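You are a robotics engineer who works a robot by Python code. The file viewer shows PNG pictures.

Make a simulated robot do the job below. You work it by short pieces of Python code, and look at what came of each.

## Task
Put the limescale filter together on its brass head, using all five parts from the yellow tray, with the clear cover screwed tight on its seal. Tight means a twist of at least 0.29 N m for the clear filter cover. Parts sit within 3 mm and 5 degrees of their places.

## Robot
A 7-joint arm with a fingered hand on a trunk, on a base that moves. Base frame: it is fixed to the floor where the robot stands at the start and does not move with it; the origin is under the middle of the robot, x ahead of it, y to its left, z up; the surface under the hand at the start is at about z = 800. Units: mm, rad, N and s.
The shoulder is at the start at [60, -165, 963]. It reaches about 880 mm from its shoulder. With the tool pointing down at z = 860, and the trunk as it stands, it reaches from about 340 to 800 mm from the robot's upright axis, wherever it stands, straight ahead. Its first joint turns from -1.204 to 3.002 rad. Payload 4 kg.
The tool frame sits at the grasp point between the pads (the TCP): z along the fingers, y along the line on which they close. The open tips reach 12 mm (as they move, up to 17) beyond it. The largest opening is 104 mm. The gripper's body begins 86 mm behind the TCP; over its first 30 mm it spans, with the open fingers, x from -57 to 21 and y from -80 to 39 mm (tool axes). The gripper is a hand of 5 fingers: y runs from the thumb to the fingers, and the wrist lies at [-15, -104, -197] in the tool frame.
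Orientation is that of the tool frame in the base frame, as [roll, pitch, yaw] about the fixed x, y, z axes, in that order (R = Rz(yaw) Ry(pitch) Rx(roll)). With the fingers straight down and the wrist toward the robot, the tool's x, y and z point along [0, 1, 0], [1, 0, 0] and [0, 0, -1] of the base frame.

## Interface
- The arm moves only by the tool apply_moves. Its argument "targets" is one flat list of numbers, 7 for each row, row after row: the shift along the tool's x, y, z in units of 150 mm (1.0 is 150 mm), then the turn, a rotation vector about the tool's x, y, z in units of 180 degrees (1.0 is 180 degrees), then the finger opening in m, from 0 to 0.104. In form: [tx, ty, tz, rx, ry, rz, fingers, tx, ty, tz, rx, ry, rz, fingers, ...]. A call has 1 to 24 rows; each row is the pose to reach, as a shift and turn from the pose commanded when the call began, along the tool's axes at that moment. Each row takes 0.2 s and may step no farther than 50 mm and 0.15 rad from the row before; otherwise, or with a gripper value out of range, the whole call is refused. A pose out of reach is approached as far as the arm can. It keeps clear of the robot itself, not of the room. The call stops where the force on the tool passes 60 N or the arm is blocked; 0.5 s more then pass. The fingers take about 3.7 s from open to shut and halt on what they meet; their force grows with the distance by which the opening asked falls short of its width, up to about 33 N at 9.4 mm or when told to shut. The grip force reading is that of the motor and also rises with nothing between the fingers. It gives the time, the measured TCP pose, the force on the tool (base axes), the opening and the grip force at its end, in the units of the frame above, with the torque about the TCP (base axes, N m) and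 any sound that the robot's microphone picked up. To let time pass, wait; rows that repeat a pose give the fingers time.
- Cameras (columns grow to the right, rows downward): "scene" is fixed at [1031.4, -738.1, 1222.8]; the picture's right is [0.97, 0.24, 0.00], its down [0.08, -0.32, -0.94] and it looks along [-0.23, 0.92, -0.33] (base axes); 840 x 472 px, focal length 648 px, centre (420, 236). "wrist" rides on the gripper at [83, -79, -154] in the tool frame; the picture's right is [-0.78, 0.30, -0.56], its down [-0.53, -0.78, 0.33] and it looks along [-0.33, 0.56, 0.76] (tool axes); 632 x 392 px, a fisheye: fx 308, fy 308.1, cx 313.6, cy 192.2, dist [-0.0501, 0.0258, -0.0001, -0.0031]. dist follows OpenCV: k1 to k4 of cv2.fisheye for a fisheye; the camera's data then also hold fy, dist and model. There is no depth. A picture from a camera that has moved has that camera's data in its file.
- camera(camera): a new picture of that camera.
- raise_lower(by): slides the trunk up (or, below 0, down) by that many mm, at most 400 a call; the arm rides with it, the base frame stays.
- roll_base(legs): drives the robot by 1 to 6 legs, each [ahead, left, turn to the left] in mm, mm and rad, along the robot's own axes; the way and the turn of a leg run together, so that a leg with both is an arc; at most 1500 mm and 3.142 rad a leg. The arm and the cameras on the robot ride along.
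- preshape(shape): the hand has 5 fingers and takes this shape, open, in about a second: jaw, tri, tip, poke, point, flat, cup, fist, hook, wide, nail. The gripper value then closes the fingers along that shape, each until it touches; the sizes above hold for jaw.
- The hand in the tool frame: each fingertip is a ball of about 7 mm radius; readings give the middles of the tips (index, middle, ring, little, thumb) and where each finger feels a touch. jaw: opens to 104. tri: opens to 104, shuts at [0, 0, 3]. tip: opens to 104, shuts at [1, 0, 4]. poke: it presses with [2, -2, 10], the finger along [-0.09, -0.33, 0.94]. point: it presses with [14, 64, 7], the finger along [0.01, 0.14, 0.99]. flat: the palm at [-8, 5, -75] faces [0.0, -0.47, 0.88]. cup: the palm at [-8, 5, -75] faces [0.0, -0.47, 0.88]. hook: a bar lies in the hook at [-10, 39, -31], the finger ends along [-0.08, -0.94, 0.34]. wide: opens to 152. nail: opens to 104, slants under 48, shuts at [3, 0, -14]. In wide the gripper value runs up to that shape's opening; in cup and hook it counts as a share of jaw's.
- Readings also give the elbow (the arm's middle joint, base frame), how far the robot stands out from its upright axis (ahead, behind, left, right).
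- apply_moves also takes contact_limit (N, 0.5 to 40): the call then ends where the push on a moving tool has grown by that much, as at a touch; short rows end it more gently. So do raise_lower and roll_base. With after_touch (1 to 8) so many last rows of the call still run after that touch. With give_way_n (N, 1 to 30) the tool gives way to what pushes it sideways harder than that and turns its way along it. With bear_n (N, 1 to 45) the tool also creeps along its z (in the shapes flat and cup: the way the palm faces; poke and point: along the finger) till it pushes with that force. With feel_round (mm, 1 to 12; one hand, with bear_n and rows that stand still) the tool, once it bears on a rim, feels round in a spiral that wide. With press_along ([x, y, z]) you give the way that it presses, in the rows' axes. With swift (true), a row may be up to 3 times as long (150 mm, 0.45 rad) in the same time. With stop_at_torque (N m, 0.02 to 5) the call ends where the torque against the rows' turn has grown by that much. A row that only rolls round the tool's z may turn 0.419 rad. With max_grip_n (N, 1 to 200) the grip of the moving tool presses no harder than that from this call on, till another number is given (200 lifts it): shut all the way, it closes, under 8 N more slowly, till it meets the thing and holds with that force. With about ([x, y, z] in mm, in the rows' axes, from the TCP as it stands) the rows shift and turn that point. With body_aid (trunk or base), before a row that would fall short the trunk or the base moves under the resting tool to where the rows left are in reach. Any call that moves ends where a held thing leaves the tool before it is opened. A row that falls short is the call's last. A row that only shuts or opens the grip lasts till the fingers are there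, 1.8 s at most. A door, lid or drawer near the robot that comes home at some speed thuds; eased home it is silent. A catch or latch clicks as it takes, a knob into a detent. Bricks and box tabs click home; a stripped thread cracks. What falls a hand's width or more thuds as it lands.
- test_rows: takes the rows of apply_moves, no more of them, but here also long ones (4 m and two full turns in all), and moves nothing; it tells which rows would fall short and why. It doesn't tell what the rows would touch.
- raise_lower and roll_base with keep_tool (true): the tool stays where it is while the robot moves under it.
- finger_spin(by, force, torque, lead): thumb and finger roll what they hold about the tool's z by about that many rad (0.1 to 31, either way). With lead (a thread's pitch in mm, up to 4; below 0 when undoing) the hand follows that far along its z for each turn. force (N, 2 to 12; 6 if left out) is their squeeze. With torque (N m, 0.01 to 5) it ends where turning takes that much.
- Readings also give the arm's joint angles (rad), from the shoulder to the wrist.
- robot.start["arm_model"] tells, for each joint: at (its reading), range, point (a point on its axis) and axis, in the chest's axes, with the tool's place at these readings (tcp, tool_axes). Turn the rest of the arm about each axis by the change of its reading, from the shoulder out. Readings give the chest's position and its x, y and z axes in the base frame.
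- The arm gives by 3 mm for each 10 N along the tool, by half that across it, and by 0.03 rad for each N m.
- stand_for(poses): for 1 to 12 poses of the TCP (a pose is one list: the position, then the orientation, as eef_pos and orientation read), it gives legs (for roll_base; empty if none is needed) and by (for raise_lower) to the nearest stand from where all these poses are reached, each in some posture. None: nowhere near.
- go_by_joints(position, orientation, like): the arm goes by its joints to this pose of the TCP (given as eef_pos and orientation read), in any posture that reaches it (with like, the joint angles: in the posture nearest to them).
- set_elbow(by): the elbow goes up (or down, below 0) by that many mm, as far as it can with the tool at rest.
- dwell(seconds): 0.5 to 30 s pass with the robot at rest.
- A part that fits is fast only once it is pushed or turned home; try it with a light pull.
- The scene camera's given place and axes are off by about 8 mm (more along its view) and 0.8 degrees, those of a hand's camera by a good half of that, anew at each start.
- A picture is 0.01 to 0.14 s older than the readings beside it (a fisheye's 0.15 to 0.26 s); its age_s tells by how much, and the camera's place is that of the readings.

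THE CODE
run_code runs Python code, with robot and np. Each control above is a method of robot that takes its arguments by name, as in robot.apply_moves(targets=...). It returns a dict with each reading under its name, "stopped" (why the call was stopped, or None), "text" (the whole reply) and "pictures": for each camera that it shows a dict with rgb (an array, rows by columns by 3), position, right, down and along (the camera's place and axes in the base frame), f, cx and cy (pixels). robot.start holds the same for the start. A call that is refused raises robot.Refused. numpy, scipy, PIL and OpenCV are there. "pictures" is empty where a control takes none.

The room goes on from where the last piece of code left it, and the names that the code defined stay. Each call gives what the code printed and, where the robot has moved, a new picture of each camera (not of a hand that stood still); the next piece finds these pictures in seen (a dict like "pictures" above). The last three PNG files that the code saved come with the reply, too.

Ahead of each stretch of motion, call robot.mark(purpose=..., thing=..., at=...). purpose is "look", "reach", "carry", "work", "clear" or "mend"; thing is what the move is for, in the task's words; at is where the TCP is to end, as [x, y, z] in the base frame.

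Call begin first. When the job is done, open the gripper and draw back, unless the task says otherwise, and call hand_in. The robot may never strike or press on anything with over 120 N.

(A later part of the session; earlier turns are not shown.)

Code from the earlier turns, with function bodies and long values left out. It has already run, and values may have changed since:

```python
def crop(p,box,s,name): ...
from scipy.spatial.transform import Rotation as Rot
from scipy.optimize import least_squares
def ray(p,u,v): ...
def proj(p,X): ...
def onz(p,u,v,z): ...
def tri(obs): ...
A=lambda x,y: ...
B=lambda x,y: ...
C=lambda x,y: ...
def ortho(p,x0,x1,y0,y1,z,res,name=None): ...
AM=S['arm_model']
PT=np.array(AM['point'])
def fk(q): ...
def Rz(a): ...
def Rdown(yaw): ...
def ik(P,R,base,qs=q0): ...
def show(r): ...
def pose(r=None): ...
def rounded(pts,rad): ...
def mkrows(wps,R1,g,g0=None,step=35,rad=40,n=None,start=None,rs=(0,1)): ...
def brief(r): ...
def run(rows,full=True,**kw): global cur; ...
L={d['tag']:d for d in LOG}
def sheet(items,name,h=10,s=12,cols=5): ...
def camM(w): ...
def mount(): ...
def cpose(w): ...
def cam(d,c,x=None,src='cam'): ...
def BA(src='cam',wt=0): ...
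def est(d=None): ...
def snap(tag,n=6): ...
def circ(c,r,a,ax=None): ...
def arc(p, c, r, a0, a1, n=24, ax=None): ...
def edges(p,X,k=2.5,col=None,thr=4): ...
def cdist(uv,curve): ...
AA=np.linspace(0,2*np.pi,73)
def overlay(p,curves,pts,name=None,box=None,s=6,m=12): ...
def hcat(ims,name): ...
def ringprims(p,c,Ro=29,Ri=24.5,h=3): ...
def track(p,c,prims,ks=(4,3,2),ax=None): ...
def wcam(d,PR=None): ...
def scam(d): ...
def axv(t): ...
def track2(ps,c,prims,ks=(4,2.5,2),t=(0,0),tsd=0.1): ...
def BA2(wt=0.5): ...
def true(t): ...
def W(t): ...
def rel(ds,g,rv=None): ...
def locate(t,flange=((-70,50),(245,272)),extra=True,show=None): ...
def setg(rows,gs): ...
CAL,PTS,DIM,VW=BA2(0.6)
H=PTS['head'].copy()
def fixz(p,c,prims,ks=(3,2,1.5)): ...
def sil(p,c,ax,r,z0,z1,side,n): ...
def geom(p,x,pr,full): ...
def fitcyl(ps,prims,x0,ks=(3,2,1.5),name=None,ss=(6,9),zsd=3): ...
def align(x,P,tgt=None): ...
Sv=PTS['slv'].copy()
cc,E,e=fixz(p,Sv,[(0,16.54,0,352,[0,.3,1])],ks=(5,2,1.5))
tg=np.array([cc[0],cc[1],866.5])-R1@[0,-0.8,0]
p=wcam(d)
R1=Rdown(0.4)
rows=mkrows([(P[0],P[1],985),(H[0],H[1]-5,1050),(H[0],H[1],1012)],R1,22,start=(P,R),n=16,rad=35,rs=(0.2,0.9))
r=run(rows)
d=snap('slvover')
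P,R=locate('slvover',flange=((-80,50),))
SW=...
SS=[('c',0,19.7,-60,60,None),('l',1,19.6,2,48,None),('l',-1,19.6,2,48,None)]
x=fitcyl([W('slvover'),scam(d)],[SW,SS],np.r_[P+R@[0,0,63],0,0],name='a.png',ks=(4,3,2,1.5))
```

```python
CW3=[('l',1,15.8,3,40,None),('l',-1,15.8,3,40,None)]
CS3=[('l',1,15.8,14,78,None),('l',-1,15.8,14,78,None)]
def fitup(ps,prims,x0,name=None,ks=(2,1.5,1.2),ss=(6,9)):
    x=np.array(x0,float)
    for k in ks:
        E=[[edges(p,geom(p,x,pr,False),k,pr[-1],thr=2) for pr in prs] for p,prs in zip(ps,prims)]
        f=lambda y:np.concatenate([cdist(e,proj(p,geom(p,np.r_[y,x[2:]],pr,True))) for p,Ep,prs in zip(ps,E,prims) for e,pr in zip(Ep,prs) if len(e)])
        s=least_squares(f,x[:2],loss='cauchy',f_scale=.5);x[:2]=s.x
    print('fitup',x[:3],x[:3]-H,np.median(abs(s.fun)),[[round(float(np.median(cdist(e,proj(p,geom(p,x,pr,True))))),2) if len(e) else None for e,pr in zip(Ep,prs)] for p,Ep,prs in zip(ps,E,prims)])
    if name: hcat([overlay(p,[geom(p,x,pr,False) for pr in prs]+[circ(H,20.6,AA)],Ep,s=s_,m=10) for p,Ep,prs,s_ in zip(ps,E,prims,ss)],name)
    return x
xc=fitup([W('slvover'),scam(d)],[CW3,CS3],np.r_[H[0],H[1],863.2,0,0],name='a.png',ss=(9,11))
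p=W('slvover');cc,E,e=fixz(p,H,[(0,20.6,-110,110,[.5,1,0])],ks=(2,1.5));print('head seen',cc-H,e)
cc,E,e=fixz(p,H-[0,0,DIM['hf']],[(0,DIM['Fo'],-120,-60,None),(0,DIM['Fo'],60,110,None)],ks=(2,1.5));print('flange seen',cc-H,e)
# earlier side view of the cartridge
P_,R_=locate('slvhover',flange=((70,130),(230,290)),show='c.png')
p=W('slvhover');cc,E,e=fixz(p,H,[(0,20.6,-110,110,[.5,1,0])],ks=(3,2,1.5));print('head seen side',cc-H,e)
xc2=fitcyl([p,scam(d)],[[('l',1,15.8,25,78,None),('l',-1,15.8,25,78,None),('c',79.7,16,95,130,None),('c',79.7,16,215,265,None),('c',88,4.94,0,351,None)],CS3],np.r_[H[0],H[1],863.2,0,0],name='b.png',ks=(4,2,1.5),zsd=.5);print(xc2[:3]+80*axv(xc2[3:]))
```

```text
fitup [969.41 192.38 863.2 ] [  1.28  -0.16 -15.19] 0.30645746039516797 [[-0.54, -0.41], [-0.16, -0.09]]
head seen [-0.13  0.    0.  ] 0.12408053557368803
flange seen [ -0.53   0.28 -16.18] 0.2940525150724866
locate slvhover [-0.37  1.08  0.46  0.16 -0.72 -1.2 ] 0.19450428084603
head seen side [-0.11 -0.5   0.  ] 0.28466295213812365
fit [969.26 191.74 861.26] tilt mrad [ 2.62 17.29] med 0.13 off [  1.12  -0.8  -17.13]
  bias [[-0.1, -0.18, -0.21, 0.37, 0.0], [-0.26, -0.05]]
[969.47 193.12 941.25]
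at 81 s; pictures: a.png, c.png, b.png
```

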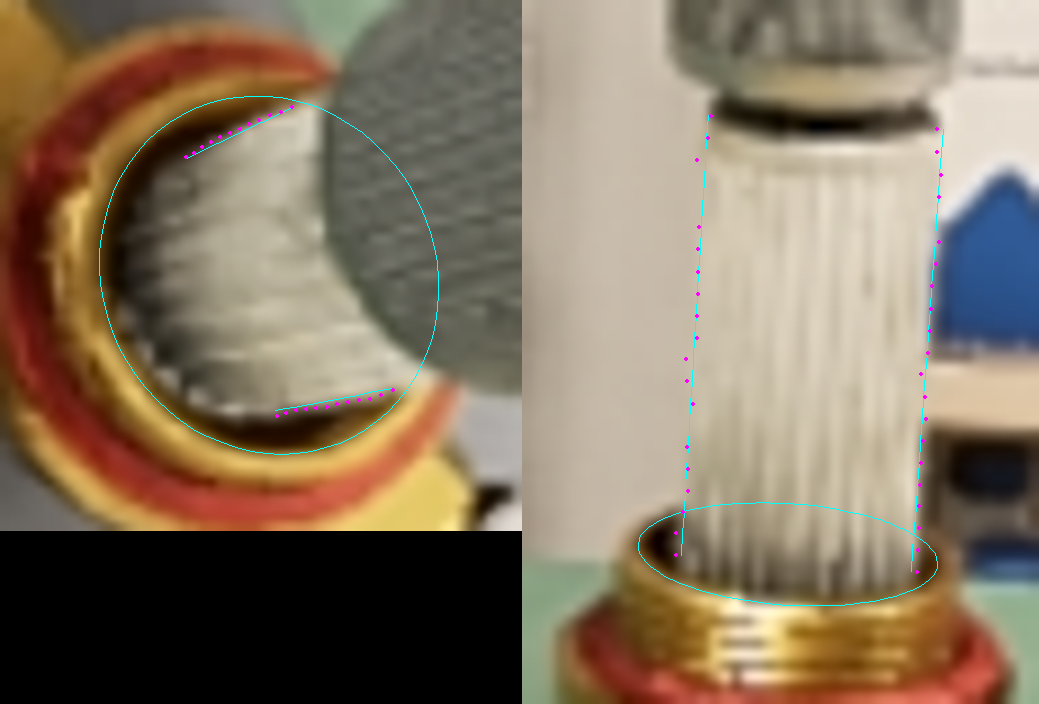

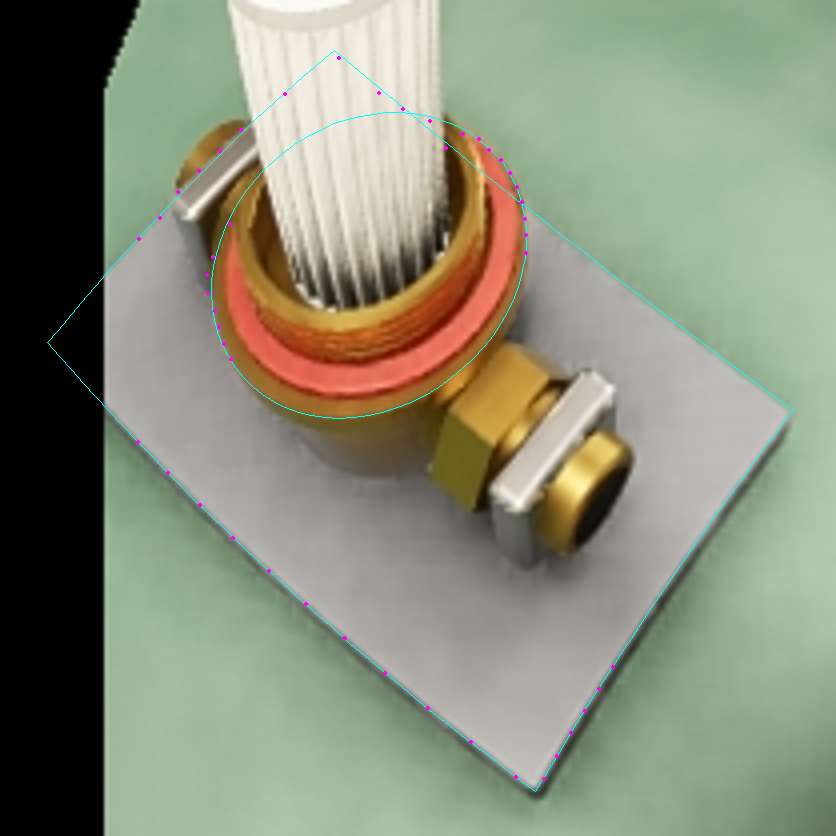

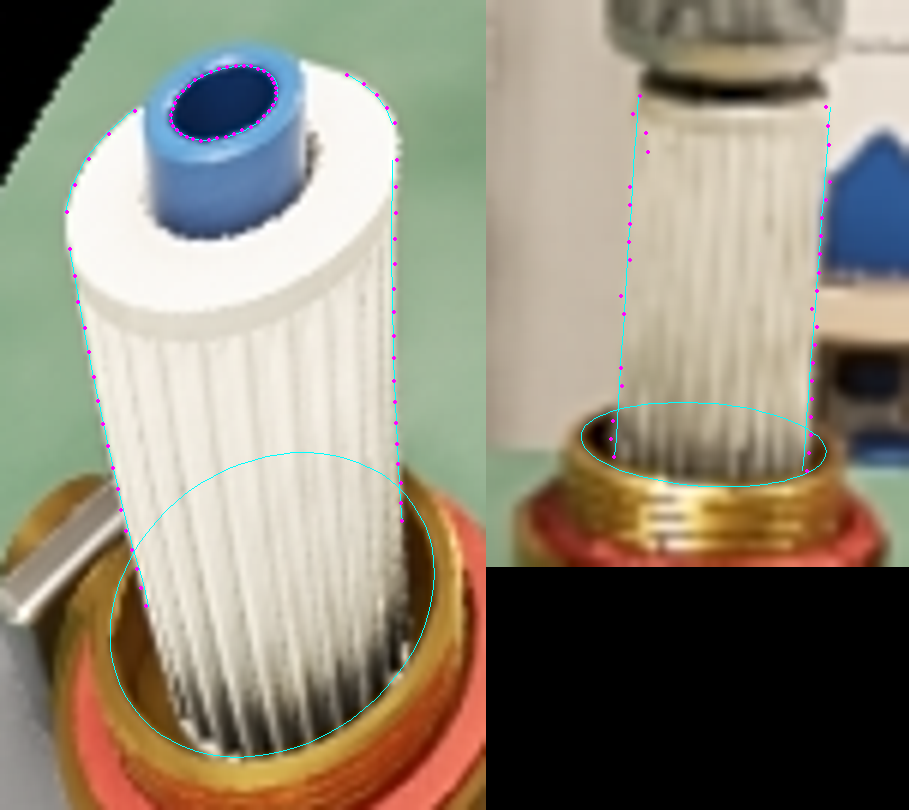

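```python
dv,rv=align(x,P,[969.1,192.6]);print(dv,rv)
zs=[0.5,2,4,6,8,10,13,20,30,40,50,60,65]
r=run(rel([dv-[1.3*np.clip((z-15)/45,0,1),0,z] for z in zs],22,[rv]*len(zs)),contact_limit=3)
d=snap('slvmid');P,R=locate('slvmid',flange=((-80,50),));print(P)
x=fitcyl([W('slvmid'),scam(d)],[SW,SS],np.r_[P+R@[0,0,63],0,0],name='a.png',ks=(3,2,1.5));print(P,R.T@(x[:3]-P))
```

```text
[ 1.65 -0.93 -0.  ] [-0.01 -0.    0.  ]
t: 84.7
eef_pos: [968.4, 193.0, 945.9]
orientation: [-3.141, 0.005, 1.972]
force: [0.5, 0.4, -1.4]
wrist_torque: [-0.03, 0.0, -0.01]
grip_width: 31.9
grip_force: 9.7
shape: tri
fingertips: [[7.8, 23.2, 4.0], [-8.4, 22.9, 3.9], [-24.7, -4.1, -66.8], [-36.5, -4.8, -70.4], [-0.2, -23.8, 3.6]]
touch: [[5.4, 19.3, 3.4], [-6.9, 19.1, 4.3], -, -, [-0.5, -18.7, 2.6]]
joint angles: [-0.665, 2.131, 0.689, 1.178, 1.723, -1.089, 0.44]
elbow: [634.5, -70.6, 1106.8]
joints allow a turn about the tool's z of: [1.396, -1.047]
trunk travel left (down, up): [-457.0, 453.0]
robot x, y, heading: [182.5, 97.8, 0.803]
stands out: [666.0, 240.0, 240.0, 567.0]
chest position: [187.4, 98.5, 962.9]
chest axes: [[0.6936, 0.7204, -0.0024], [-0.7204, 0.6936, 0.0041], [0.0046, -0.0011, 1.0]]
slvmid campose [969.09 192.01 947.79] [-3.1414, 0.0066, 1.9724]
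locate slvmid [ 2.28 -0.11  0.82  2.17 22.95  1.59] 0.24317045045487823
[971.02 192.39 947.67]
fit [968.   192.58 884.18] tilt mrad [23.6   7.99] med 0.3 off [-0.13  0.04  5.79]
  bias [[-0.03, 0.1, 0.12, -0.07, -0.41], [-0.22, -0.19, -0.21]]
[971.02 192.39 947.67] [ 1.02 -1.39 63.54]
at 85 s; pictures: scene, wrist, a.png
```

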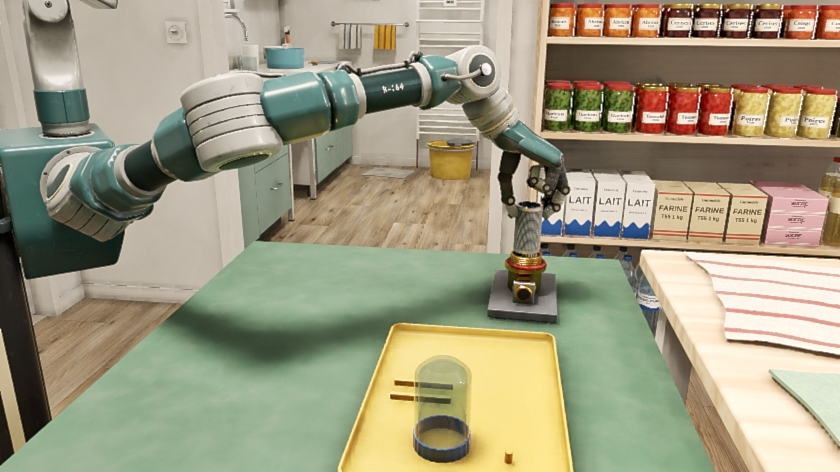

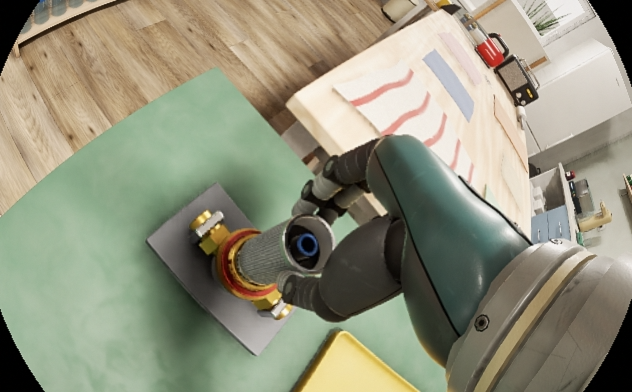

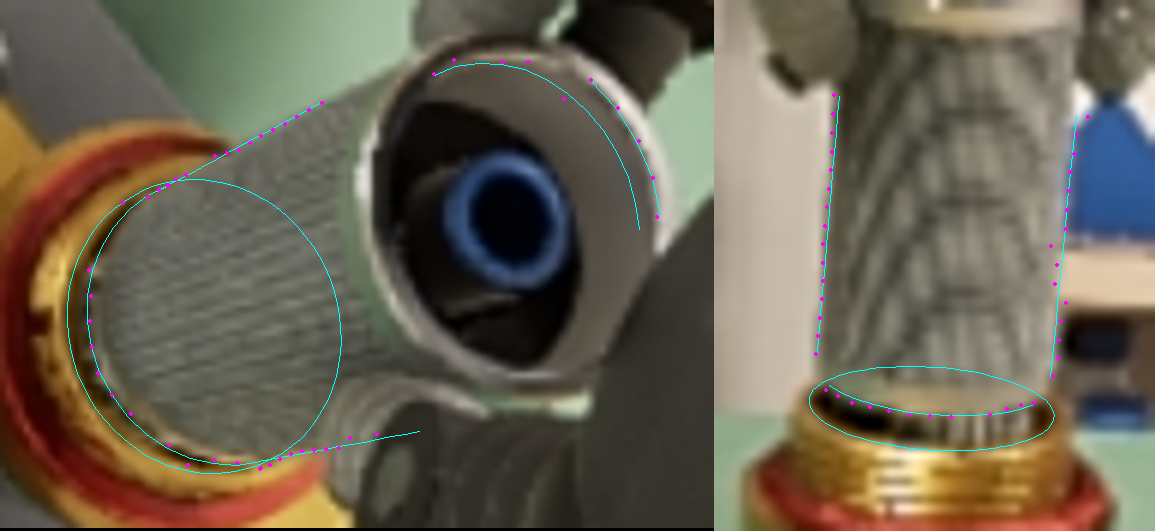

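```python
zs=[2,4,6,8,11,14,17,19,21,23,24.5,26]
r=run(rel([(0,0,-z) for z in zs],22),contact_limit=3.5)
d=snap('slvin');P,R=est(d);print(P)
crop(d['w'],(200,190,360,320),6,'b.png')
overlay(scam(d),[circ([H[0],H[1],z],r_,AA) for z,r_ in((951,7.2),(933.8,19.7))],[],'c.png',box=(485,170,585,280),s=8)
```

```text
t: 87.7
eef_pos: [967.9, 192.0, 924.5]
orientation: [3.141, 0.005, 1.972]
force: [0.9, 1.1, 2.0]
wrist_torque: [0.01, -0.03, 0.03]
grip_width: 31.9
grip_force: 10.2
shape: tri
fingertips: [[7.8, 23.2, 4.0], [-8.4, 22.9, 3.9], [-24.7, -4.1, -66.8], [-36.5, -4.8, -70.4], [-1.2, -24.1, 3.0]]
touch: [[5.9, 19.3, 3.7], [-7.3, 19.0, 4.3], -, -, [0.0, -19.2, 3.8]]
joint angles: [-0.674, 2.105, 0.668, 1.223, 1.695, -1.049, 0.471]
elbow: [637.9, -78.0, 1096.4]
joints allow a turn about the tool's z of: [1.571, -1.047]
trunk travel left (down, up): [-458.0, 452.0]
robot x, y, heading: [182.5, 97.8, 0.803]
stands out: [665.0, 240.0, 240.0, 567.0]
chest position: [187.2, 98.6, 962.9]
chest axes: [[0.6935, 0.7204, -0.0023], [-0.7204, 0.6935, 0.0039], [0.0044, -0.0011, 1.0]]
stopped in row 12: the force on the tool changed by as much as was asked; the commanded pose now lies on the row's line, as far along as the tool got
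slvin campose [967.61 192.41 925.7 ] [-3.1413, 0.0045, 1.9715]
[967.75 192.21 925.1 ]
at 88 s; pictures: scene, wrist, b.png, c.png
```

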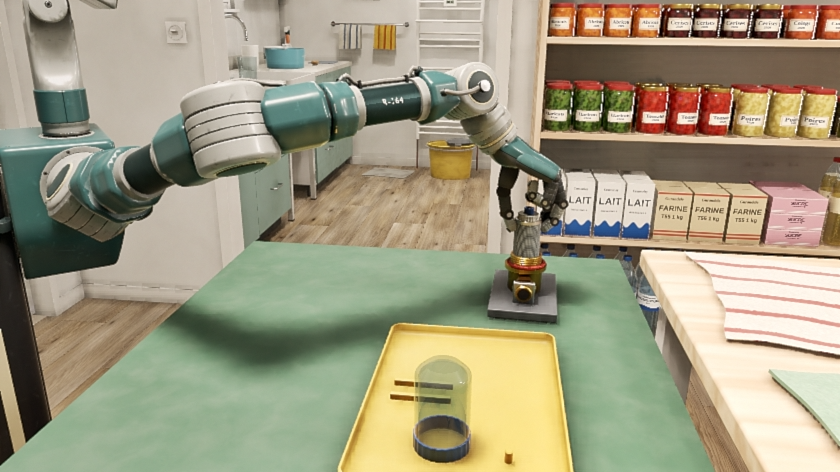

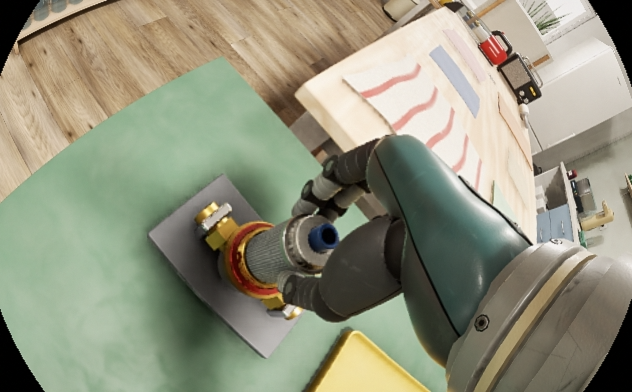

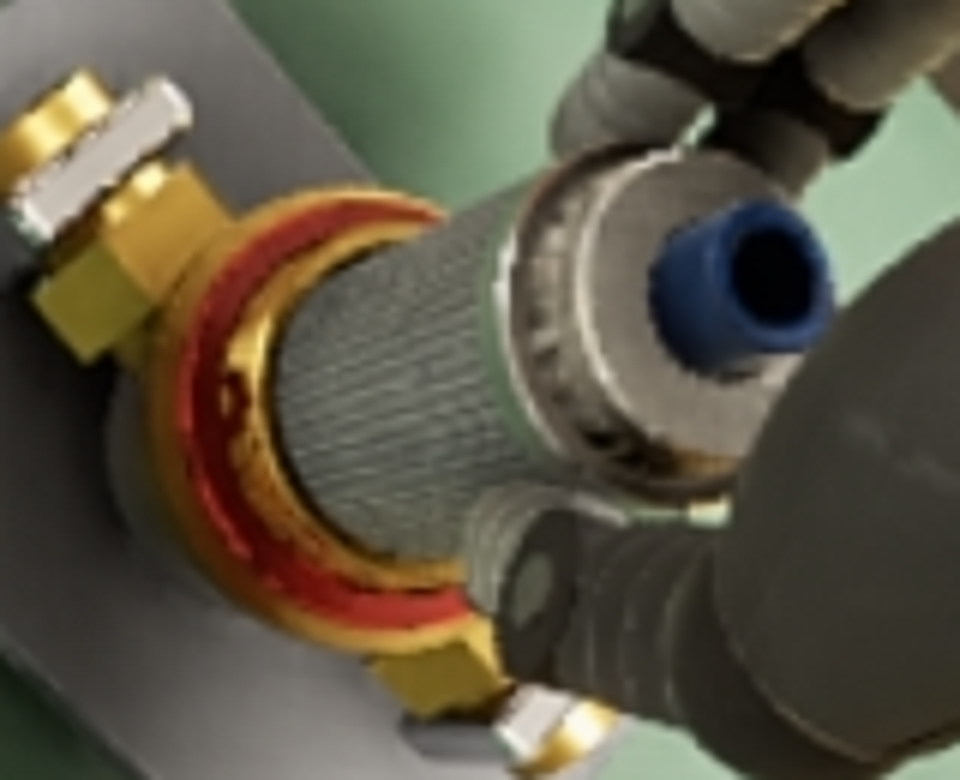

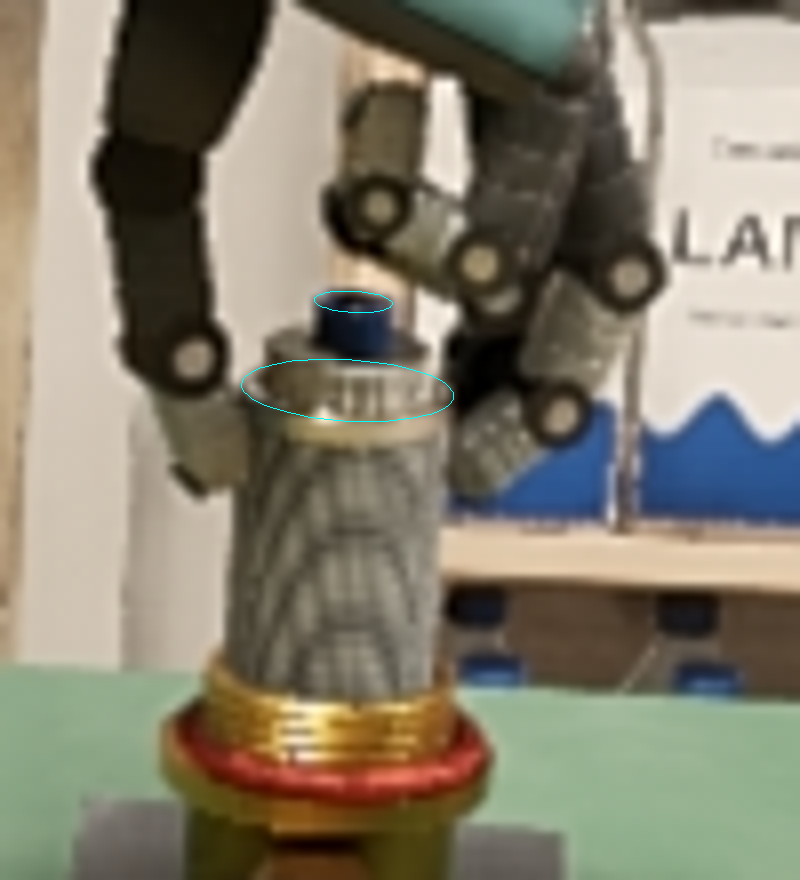

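```python
dk=[1,1,0]
KW=[('c',0,29.6,-85,85,dk)]
KS=[('c',0,29.6,-85,85,dk),('l',1,29.6,1,14,dk),('l',-1,29.6,1,14,dk),('l',1,28.2,22,74,dk),('l',-1,28.2,22,74,dk)]
xk=fitup([W('tubehover'),scam(d),W('start')],[KW,KS,KW],np.r_[921,-198,804.5,0,0],name='a.png',ss=(5,6,8))
CV=xk[:3].copy()
prof=[(0,29.6),(15,29.6),(78,28.2),(86,24),(92,18),(95,13)]
ims=[]
for p,s_ in [(W('tubehover'),5),(scam(d),7)]:
    ims.append(overlay(p,[circ(CV+[0,0,z],r_,AA) for z,r_ in prof],[],s=s_,m=6))
hcat(ims,'b.png')
crop(d['s'],(400,345,485,472),8,'c.png')
```

```text
fitup [ 921.18 -199.    804.5 ] [ -46.96 -391.54  -73.89] 0.29369232576080373 [[0.2], [0.28, 0.04, 0.06, 0.24, 0.36], [0.39]]
at 88 s; pictures: b.png, c.png
```

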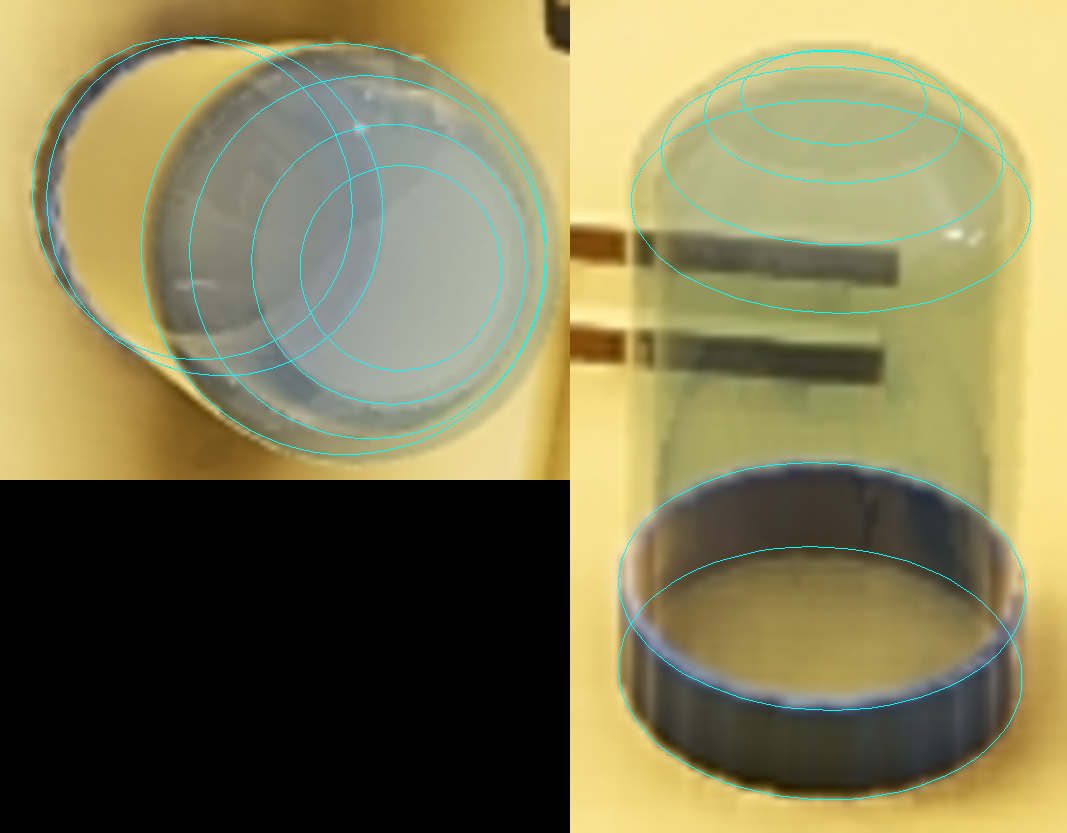

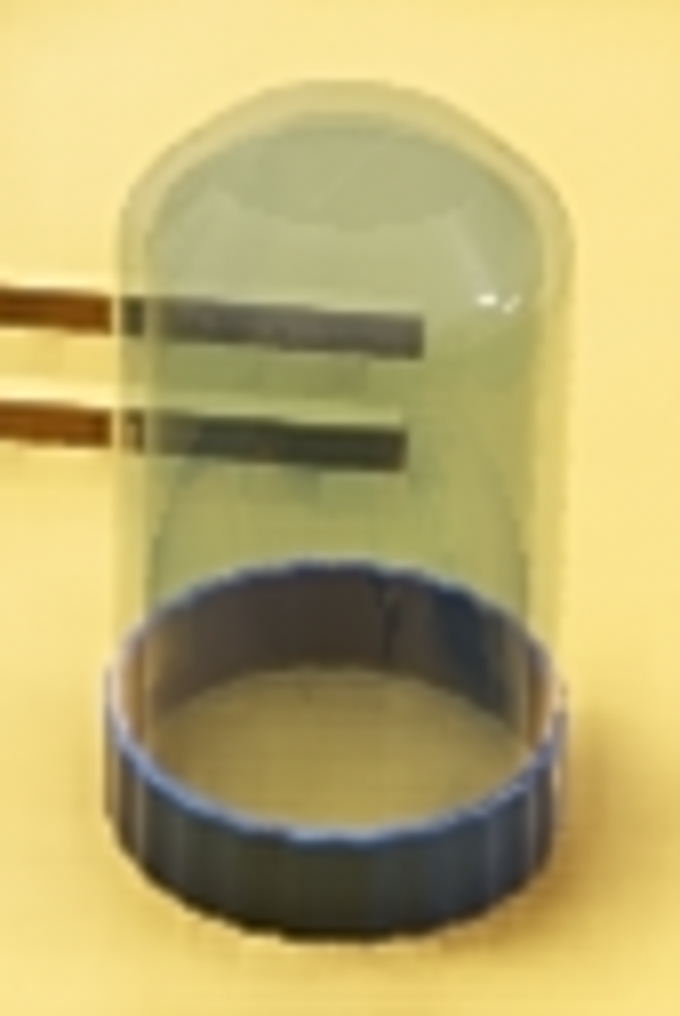

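```python
robot.mark(purpose='clear',thing='mesh sleeve',at=[968,192,985])
r=run(rel([(0,0,0.5)],56),full=False)
R1=Rdown(-0.15);tg=np.array([CV[0],CV[1],880])
robot.mark(purpose='reach',thing='clear filter cover',at=[float(v) for v in tg])
rows=mkrows([(P[0],P[1],1000),(tg[0],tg[1]+8,960),(tg[0],tg[1],922)],R1,74,start=(P,R),n=19,rad=25,rs=(0.1,0.9))
r=run(rows,full=False);print(r['elbow']);d=snap('covhover');P,R=est(d);p=wcam(d)
xk=fitup([p],[KW],np.r_[CV,0,0],ks=(4,2,1.5));cc=xk[:3];print(cc-CV,'tool',R.T@(cc-P))
overlay(p,[circ(cc+[0,0,z],r_,AA) for z,r_ in [(0,29.5),(81,28)]],[],'a.png',box=(200,170,370,330),s=6)
crop(d['s'],(380,270,520,472),5,'b.png')
```

```text
t 89.4 stopped: None | pos [968.2, 192.5, 924.1] ori [-3.141, 0.005, 1.972] F [0.2, -0.8, -0.2] T [0.04, 0.03, 0.01] grip 55.0 0.1
t 93.8 stopped: None | pos [919.7, -200.3, 922.0] ori [3.142, 0.001, 1.424] F [-0.7, -0.4, 0.2] T [0.04, -0.01, 0.0] grip 74.0 0.1
[597.9, -186.2, 878.2]
covhover campose [ 919.32 -199.48  921.62] [-3.1406, 0.0007, 1.423]
fitup [ 920.43 -200.3   804.5 ] [ -47.7  -392.84  -73.89] 0.1608686121693978 [[-0.02]]
[-0.74 -1.3   0.  ] tool [ -0.17   1.06 117.31]
at 94 s; pictures: scene, wrist, a.png, b.png
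```

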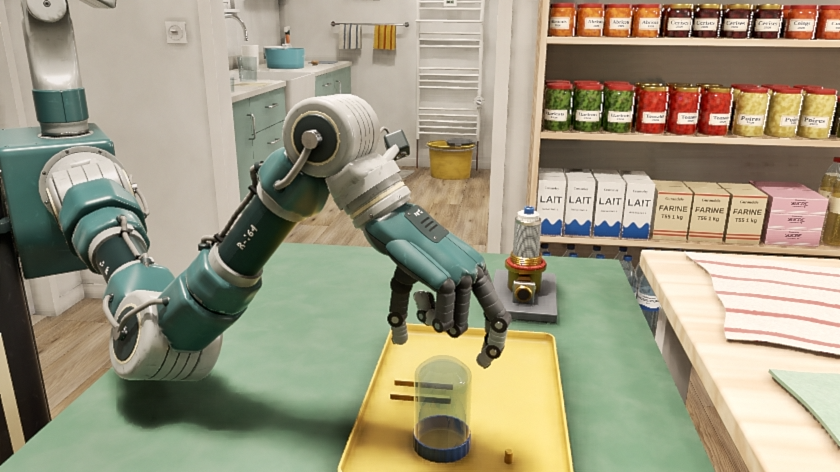

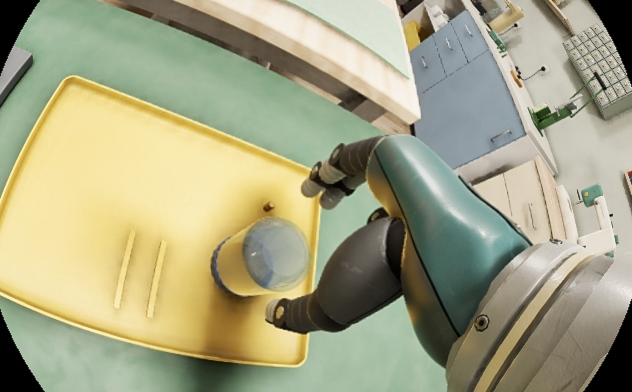

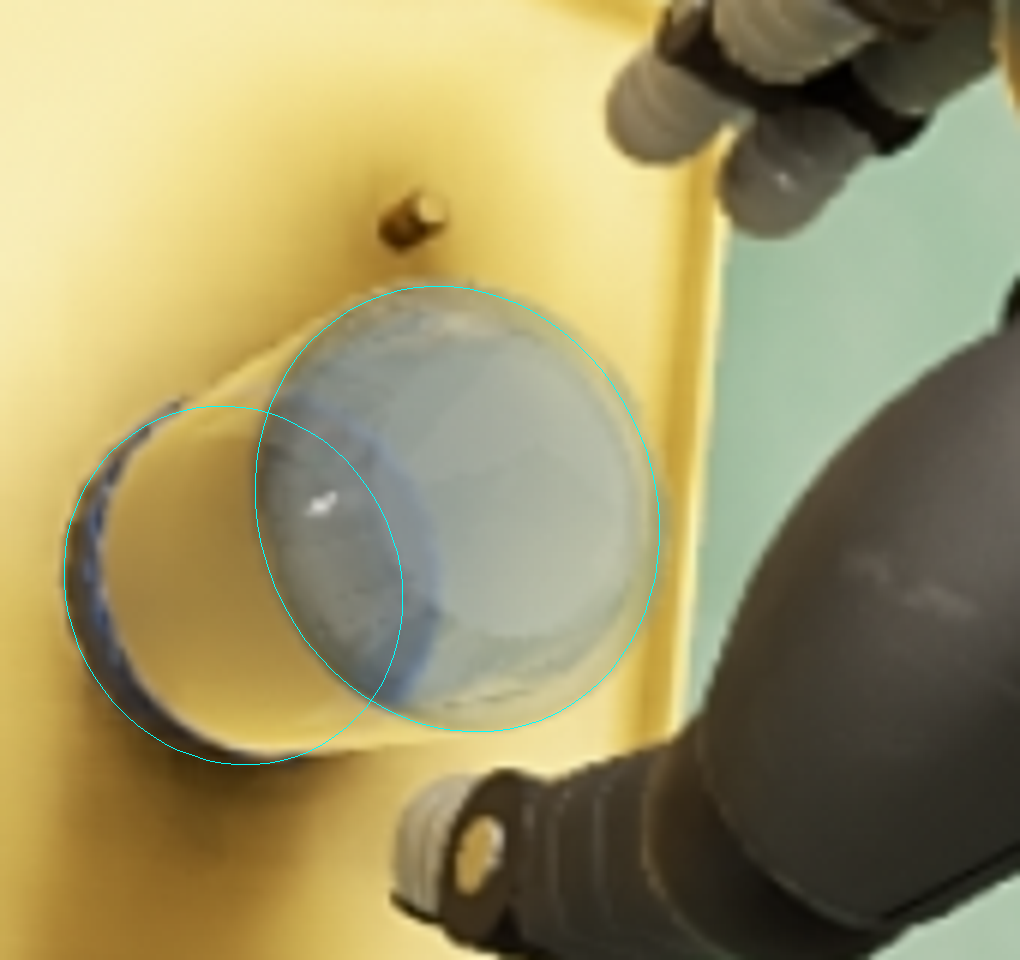

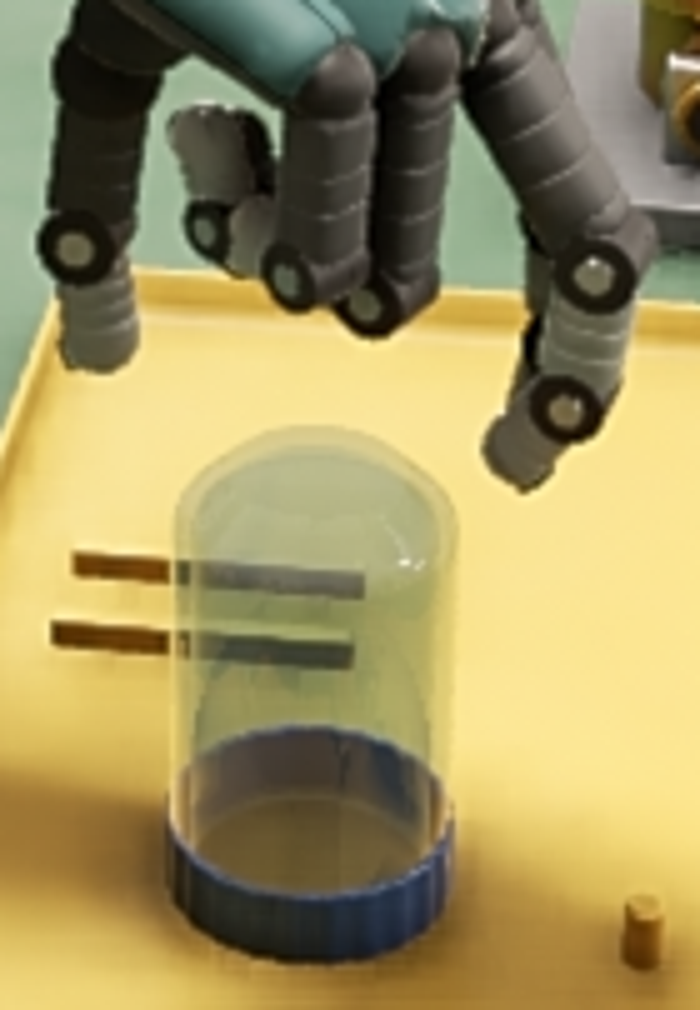

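```python
print(r['joint angles'])
cur=r=robot.set_elbow(by=140);print(r['text'])
d=snap('covhover2');P,R=est(d);p=wcam(d)
xk=fitup([p],[KW],np.r_[CV,0,0],ks=(4,2,1.5));cc=xk[:3];print(cc-CV,'tool',R.T@(cc-P))
```

```text
[0.152, 1.271, 0.979, 1.349, 0.607, -1.824, 0.091]
t: 96.4
eef_pos: [918.7, -200.8, 920.8]
orientation: [3.142, 0.001, 1.424]
force: [0.0, 0.4, 1.4]
wrist_torque: [-0.03, 0.01, 0.0]
grip_width: 74.0
grip_force: 0.1
shape: tri
fingertips: [[9.3, 42.8, 4.5], [-7.4, 43.8, 3.8], [-24.8, -7.1, -56.5], [-35.6, -8.2, -62.4], [0.2, -45.0, 3.2]]
joint angles: [1.503, 0.702, 1.025, 1.347, -0.815, -1.724, -0.824]
elbow: [680.2, 47.9, 956.1]
trunk travel left (down, up): [-458.0, 452.0]
robot x, y, heading: [182.5, 97.8, 0.803]
stands out: [386.0, 240.0, 240.0, 806.0]
chest position: [188.6, 98.5, 962.1]
chest axes: [[0.6936, 0.7204, -0.0018], [-0.7204, 0.6936, 0.0045], [0.0045, -0.0018, 1.0]]
covhover2 campose [ 919.38 -199.69  921.07] [-3.1395, 0.001, 1.4232]
fitup [ 919.82 -200.34  804.5 ] [ -48.31 -392.88  -73.89] 0.19727714427223403 [[-0.01]]
[-1.35 -1.34  0.  ] tool [  0.14   0.93 116.43]
at 96 s; pictures: scene, wrist
```

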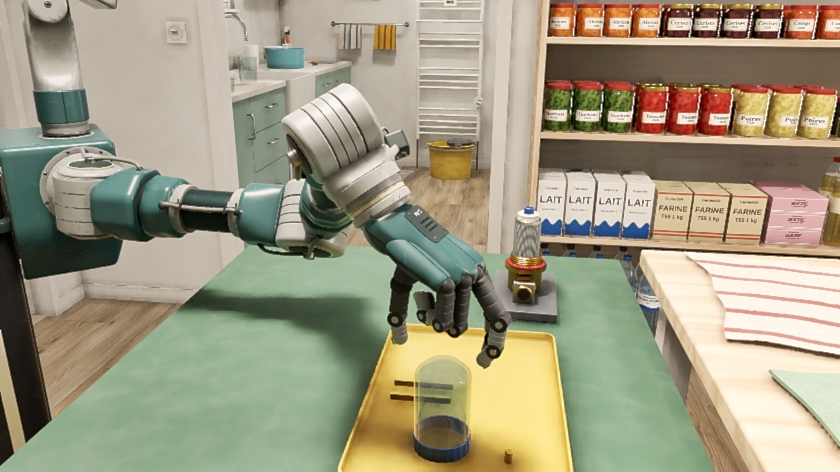

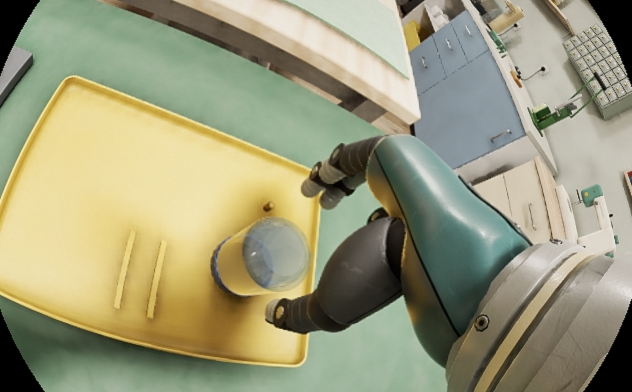

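```python
def elbow_circle(P,R,zc):
    Rb=Rz(0.803);b=np.array([188.5,98.5,zc]);sh=b+Rb@PT[1]
    wr=P+R@(np.array(AM['tool_axes'])@(PT[5]-AM['tcp']))
    a=np.linalg.norm(PT[3]-PT[1]);c=np.linalg.norm(PT[5]-PT[3]);D=np.linalg.norm(wr-sh);u=(wr-sh)/D
    l=(a*a-c*c+D*D)/(2*D);rad=np.sqrt(a*a-l*l);return round((sh+l*u)[2]-rad*np.sqrt(1-u[2]**2)),round(D)
for zc in (963,1063,1113,1143):
    print(zc,[elbow_circle(np.array(Q),Rdown(y),zc) for Q,y in (((919,-200,921),-.15),((920,-200,880),-.15),((968,192,945),0.3),((968,192,1040),0.3),((968,192,1040),1.2))])
s_=scam(L['covhover']);el=np.array(L['covhover']['r']['elbow'])
overlay(s_,[circ(el,r_,AA,ax=(s_['position']-el)) for r_ in (40,50,60)]+[circ([el[0],el[1],801],50,AA)],[],'a.png',s=4,m=30)
robot.mark(purpose='reach',thing='clear filter cover',at=[float(v) for v in tg])
cur=r=robot.raise_lower(by=160,keep_tool=True);print(r['text'])
d=snap('covhover3');P,R=est(d);p=wcam(d)
xk=fitup([p],[KW],np.r_[CV,0,0],ks=(4,2,1.5));cc=xk[:3];print(cc-CV,'tool',R.T@(cc-P))
```

```text
963 [(863, 543), (832, 533), (897, 569), (987, 605), (1095, 661)]
1063 [(891, 523), (868, 521), (920, 546), (992, 567), (1051, 626)]
1113 [(912, 520), (892, 522), (939, 541), (1002, 554), (1058, 614)]
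1143 [(927, 521), (910, 525), (952, 540), (1010, 548), (1065, 609)]
t: 99.3
eef_pos: [919.8, -199.9, 921.0]
orientation: [3.142, 0.001, 1.424]
force: [0.4, 1.3, -0.1]
wrist_torque: [0.01, 0.02, 0.0]
grip_width: 74.0
grip_force: 0.0
shape: tri
fingertips: [[9.3, 42.8, 4.5], [-7.4, 43.8, 3.8], [-24.8, -7.1, -56.5], [-35.6, -8.2, -62.4], [0.2, -45.0, 3.2]]
joint angles: [1.218, 0.574, 1.401, 1.468, -0.686, -1.51, -0.939]
elbow: [671.5, 74.4, 1027.0]
trunk travel left (down, up): [-617.0, 293.0]
robot x, y, heading: [182.5, 97.8, 0.803]
stands out: [397.0, 240.0, 240.0, 806.0]
chest position: [189.8, 98.7, 1120.0]
chest axes: [[0.6936, 0.7204, -0.0019], [-0.7204, 0.6936, 0.0043], [0.0044, -0.0016, 1.0]]
covhover3 campose [ 920.25 -199.11  921.13] [-3.1412, 0.0013, 1.4244]
fitup [ 920.86 -199.94  804.5 ] [ -47.28 -392.48  -73.89] 0.19986518962456643 [[-0.06]]
[-0.32 -0.94  0.  ] tool [ -0.17   0.93 116.57]
at 99 s; pictures: scene, wrist, a.png
```

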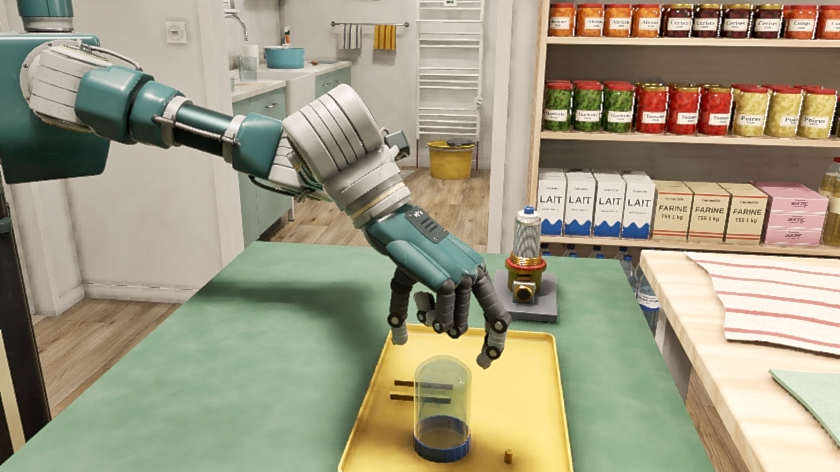

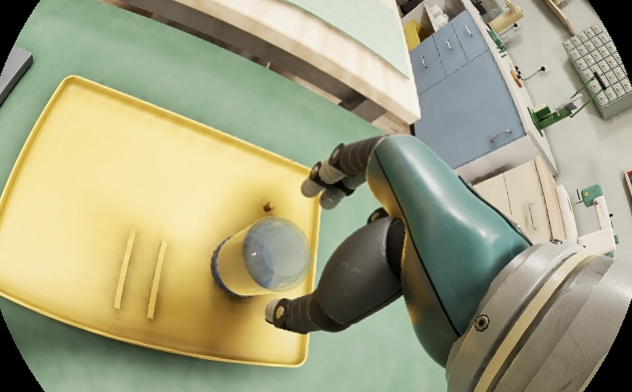

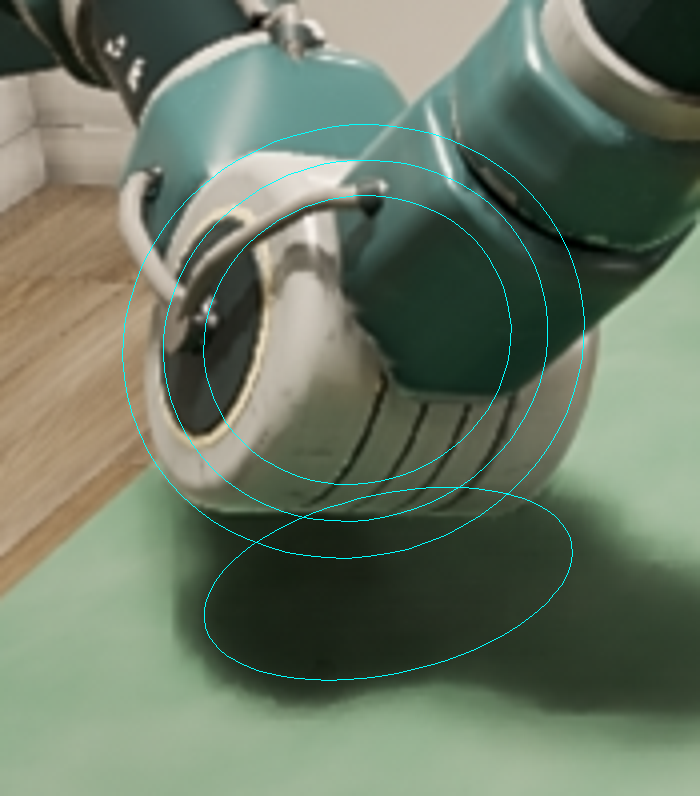

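```python
tg=np.array([cc[0],cc[1],880])-R1@[0,-0.6,0]
rows=mkrows([(tg[0],tg[1],912),tg],R1,70,start=(P,R),n=4,rad=5)
rows+=(rows[-7:-1]+[0.070])+(rows[-7:-1]+[0.035])*4
r=run(rows,max_grip_n=14)
d=snap('covgrip');P,R=est(d);p=wcam(d)
overlay(p,[circ(cc+[0,0,z],r_,AA) for z,r_ in [(0,29.5),(81,28)]],[],'a.png',box=(210,170,380,330),s=6)
overlay(scam(d),[circ(CV+[0,0,z],r_,AA) for z,r_ in [(0,29.5),(81,28)]],[],'b.png',box=(380,300,520,472),s=5)
def longrows(pl,start):
    P0,R0=start;rows=[]
    for Q,y in pl: rows+=list(R0.T@(np.array(Q)-P0)/150)+list(Rot.from_matrix(R0.T@Rdown(y)).as_rotvec()/np.pi)+[0.035]
    return [float(v) for v in rows]
h=lambda z:(H[0],H[1],z)
print(robot.test_rows(targets=longrows([((P[0],P[1],960),-.15),(h(1060),0.6),(h(1030),0.6),(h(958),0.6),(h(958),1.0),(h(958),1.3),(h(950),0),(h(950),-0.5),(h(950),-0.9),(h(950),-1.2)],(P,R)))['text'])
print(robot.test_rows(targets=longrows([((P[0],P[1],960),-.15),(h(1060),1.2),(h(1030),1.2),(h(958),1.2),(h(950),0),(h(950),-0.5),(h(950),-0.9),(h(950),-1.2)],(P,R)))['text'])
```

```text
t: 102.2
eef_pos: [921.3, -201.8, 879.2]
orientation: [-3.141, 0.003, 1.415]
force: [-0.4, -0.7, -0.2]
mean force: [-0.03, -0.1, 0.0]
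wrist_torque: [-0.01, 0.01, 0.02]
grip_width: 48.6
grip_force: 13.8
shape: tri
fingertips: [[8.5, 32.2, 3.6], [-9.4, 30.9, 4.7], [-25.4, -6.3, -63.8], [-35.5, -7.5, -69.7], [-0.6, -32.5, 2.6]]
touch: [[8.1, 27.0, 4.1], [-8.3, 27.0, 4.8], -, -, [0.9, -27.6, 3.1]]
joint angles: [1.154, 0.552, 1.485, 1.452, -0.642, -1.438, -0.948]
elbow: [661.7, 78.0, 1011.0]
joints allow a turn about the tool's z of: [2.269, -1.396]
trunk travel left (down, up): [-617.0, 293.0]
robot x, y, heading: [182.5, 97.8, 0.803]
stands out: [394.0, 240.0, 240.0, 804.0]
chest position: [189.8, 98.7, 1120.0]
chest axes: [[0.6936, 0.7204, -0.0019], [-0.7204, 0.6936, 0.0044], [0.0045, -0.0017, 1.0]]
covgrip campose [ 922.57 -200.58  880.52] [3.1411, 0.0016, 1.4149]
every row is in reach
fingertips at the last pose, as now bent (base frame): [[986.0, 167.0, 948.0], [970.0, 162.0, 947.0], [941.0, 190.0, 1016.0], [930.0, 187.0, 1021.0], [955.0, 225.0, 949.0]]
every row is in reach
fingertips at the last pose, as now bent (base frame): [[986.0, 167.0, 948.0], [970.0, 162.0, 947.0], [941.0, 190.0, 1016.0], [930.0, 187.0, 1021.0], [955.0, 225.0, 949.0]]
at 102 s; pictures: scene, wrist, a.png, b.png
```

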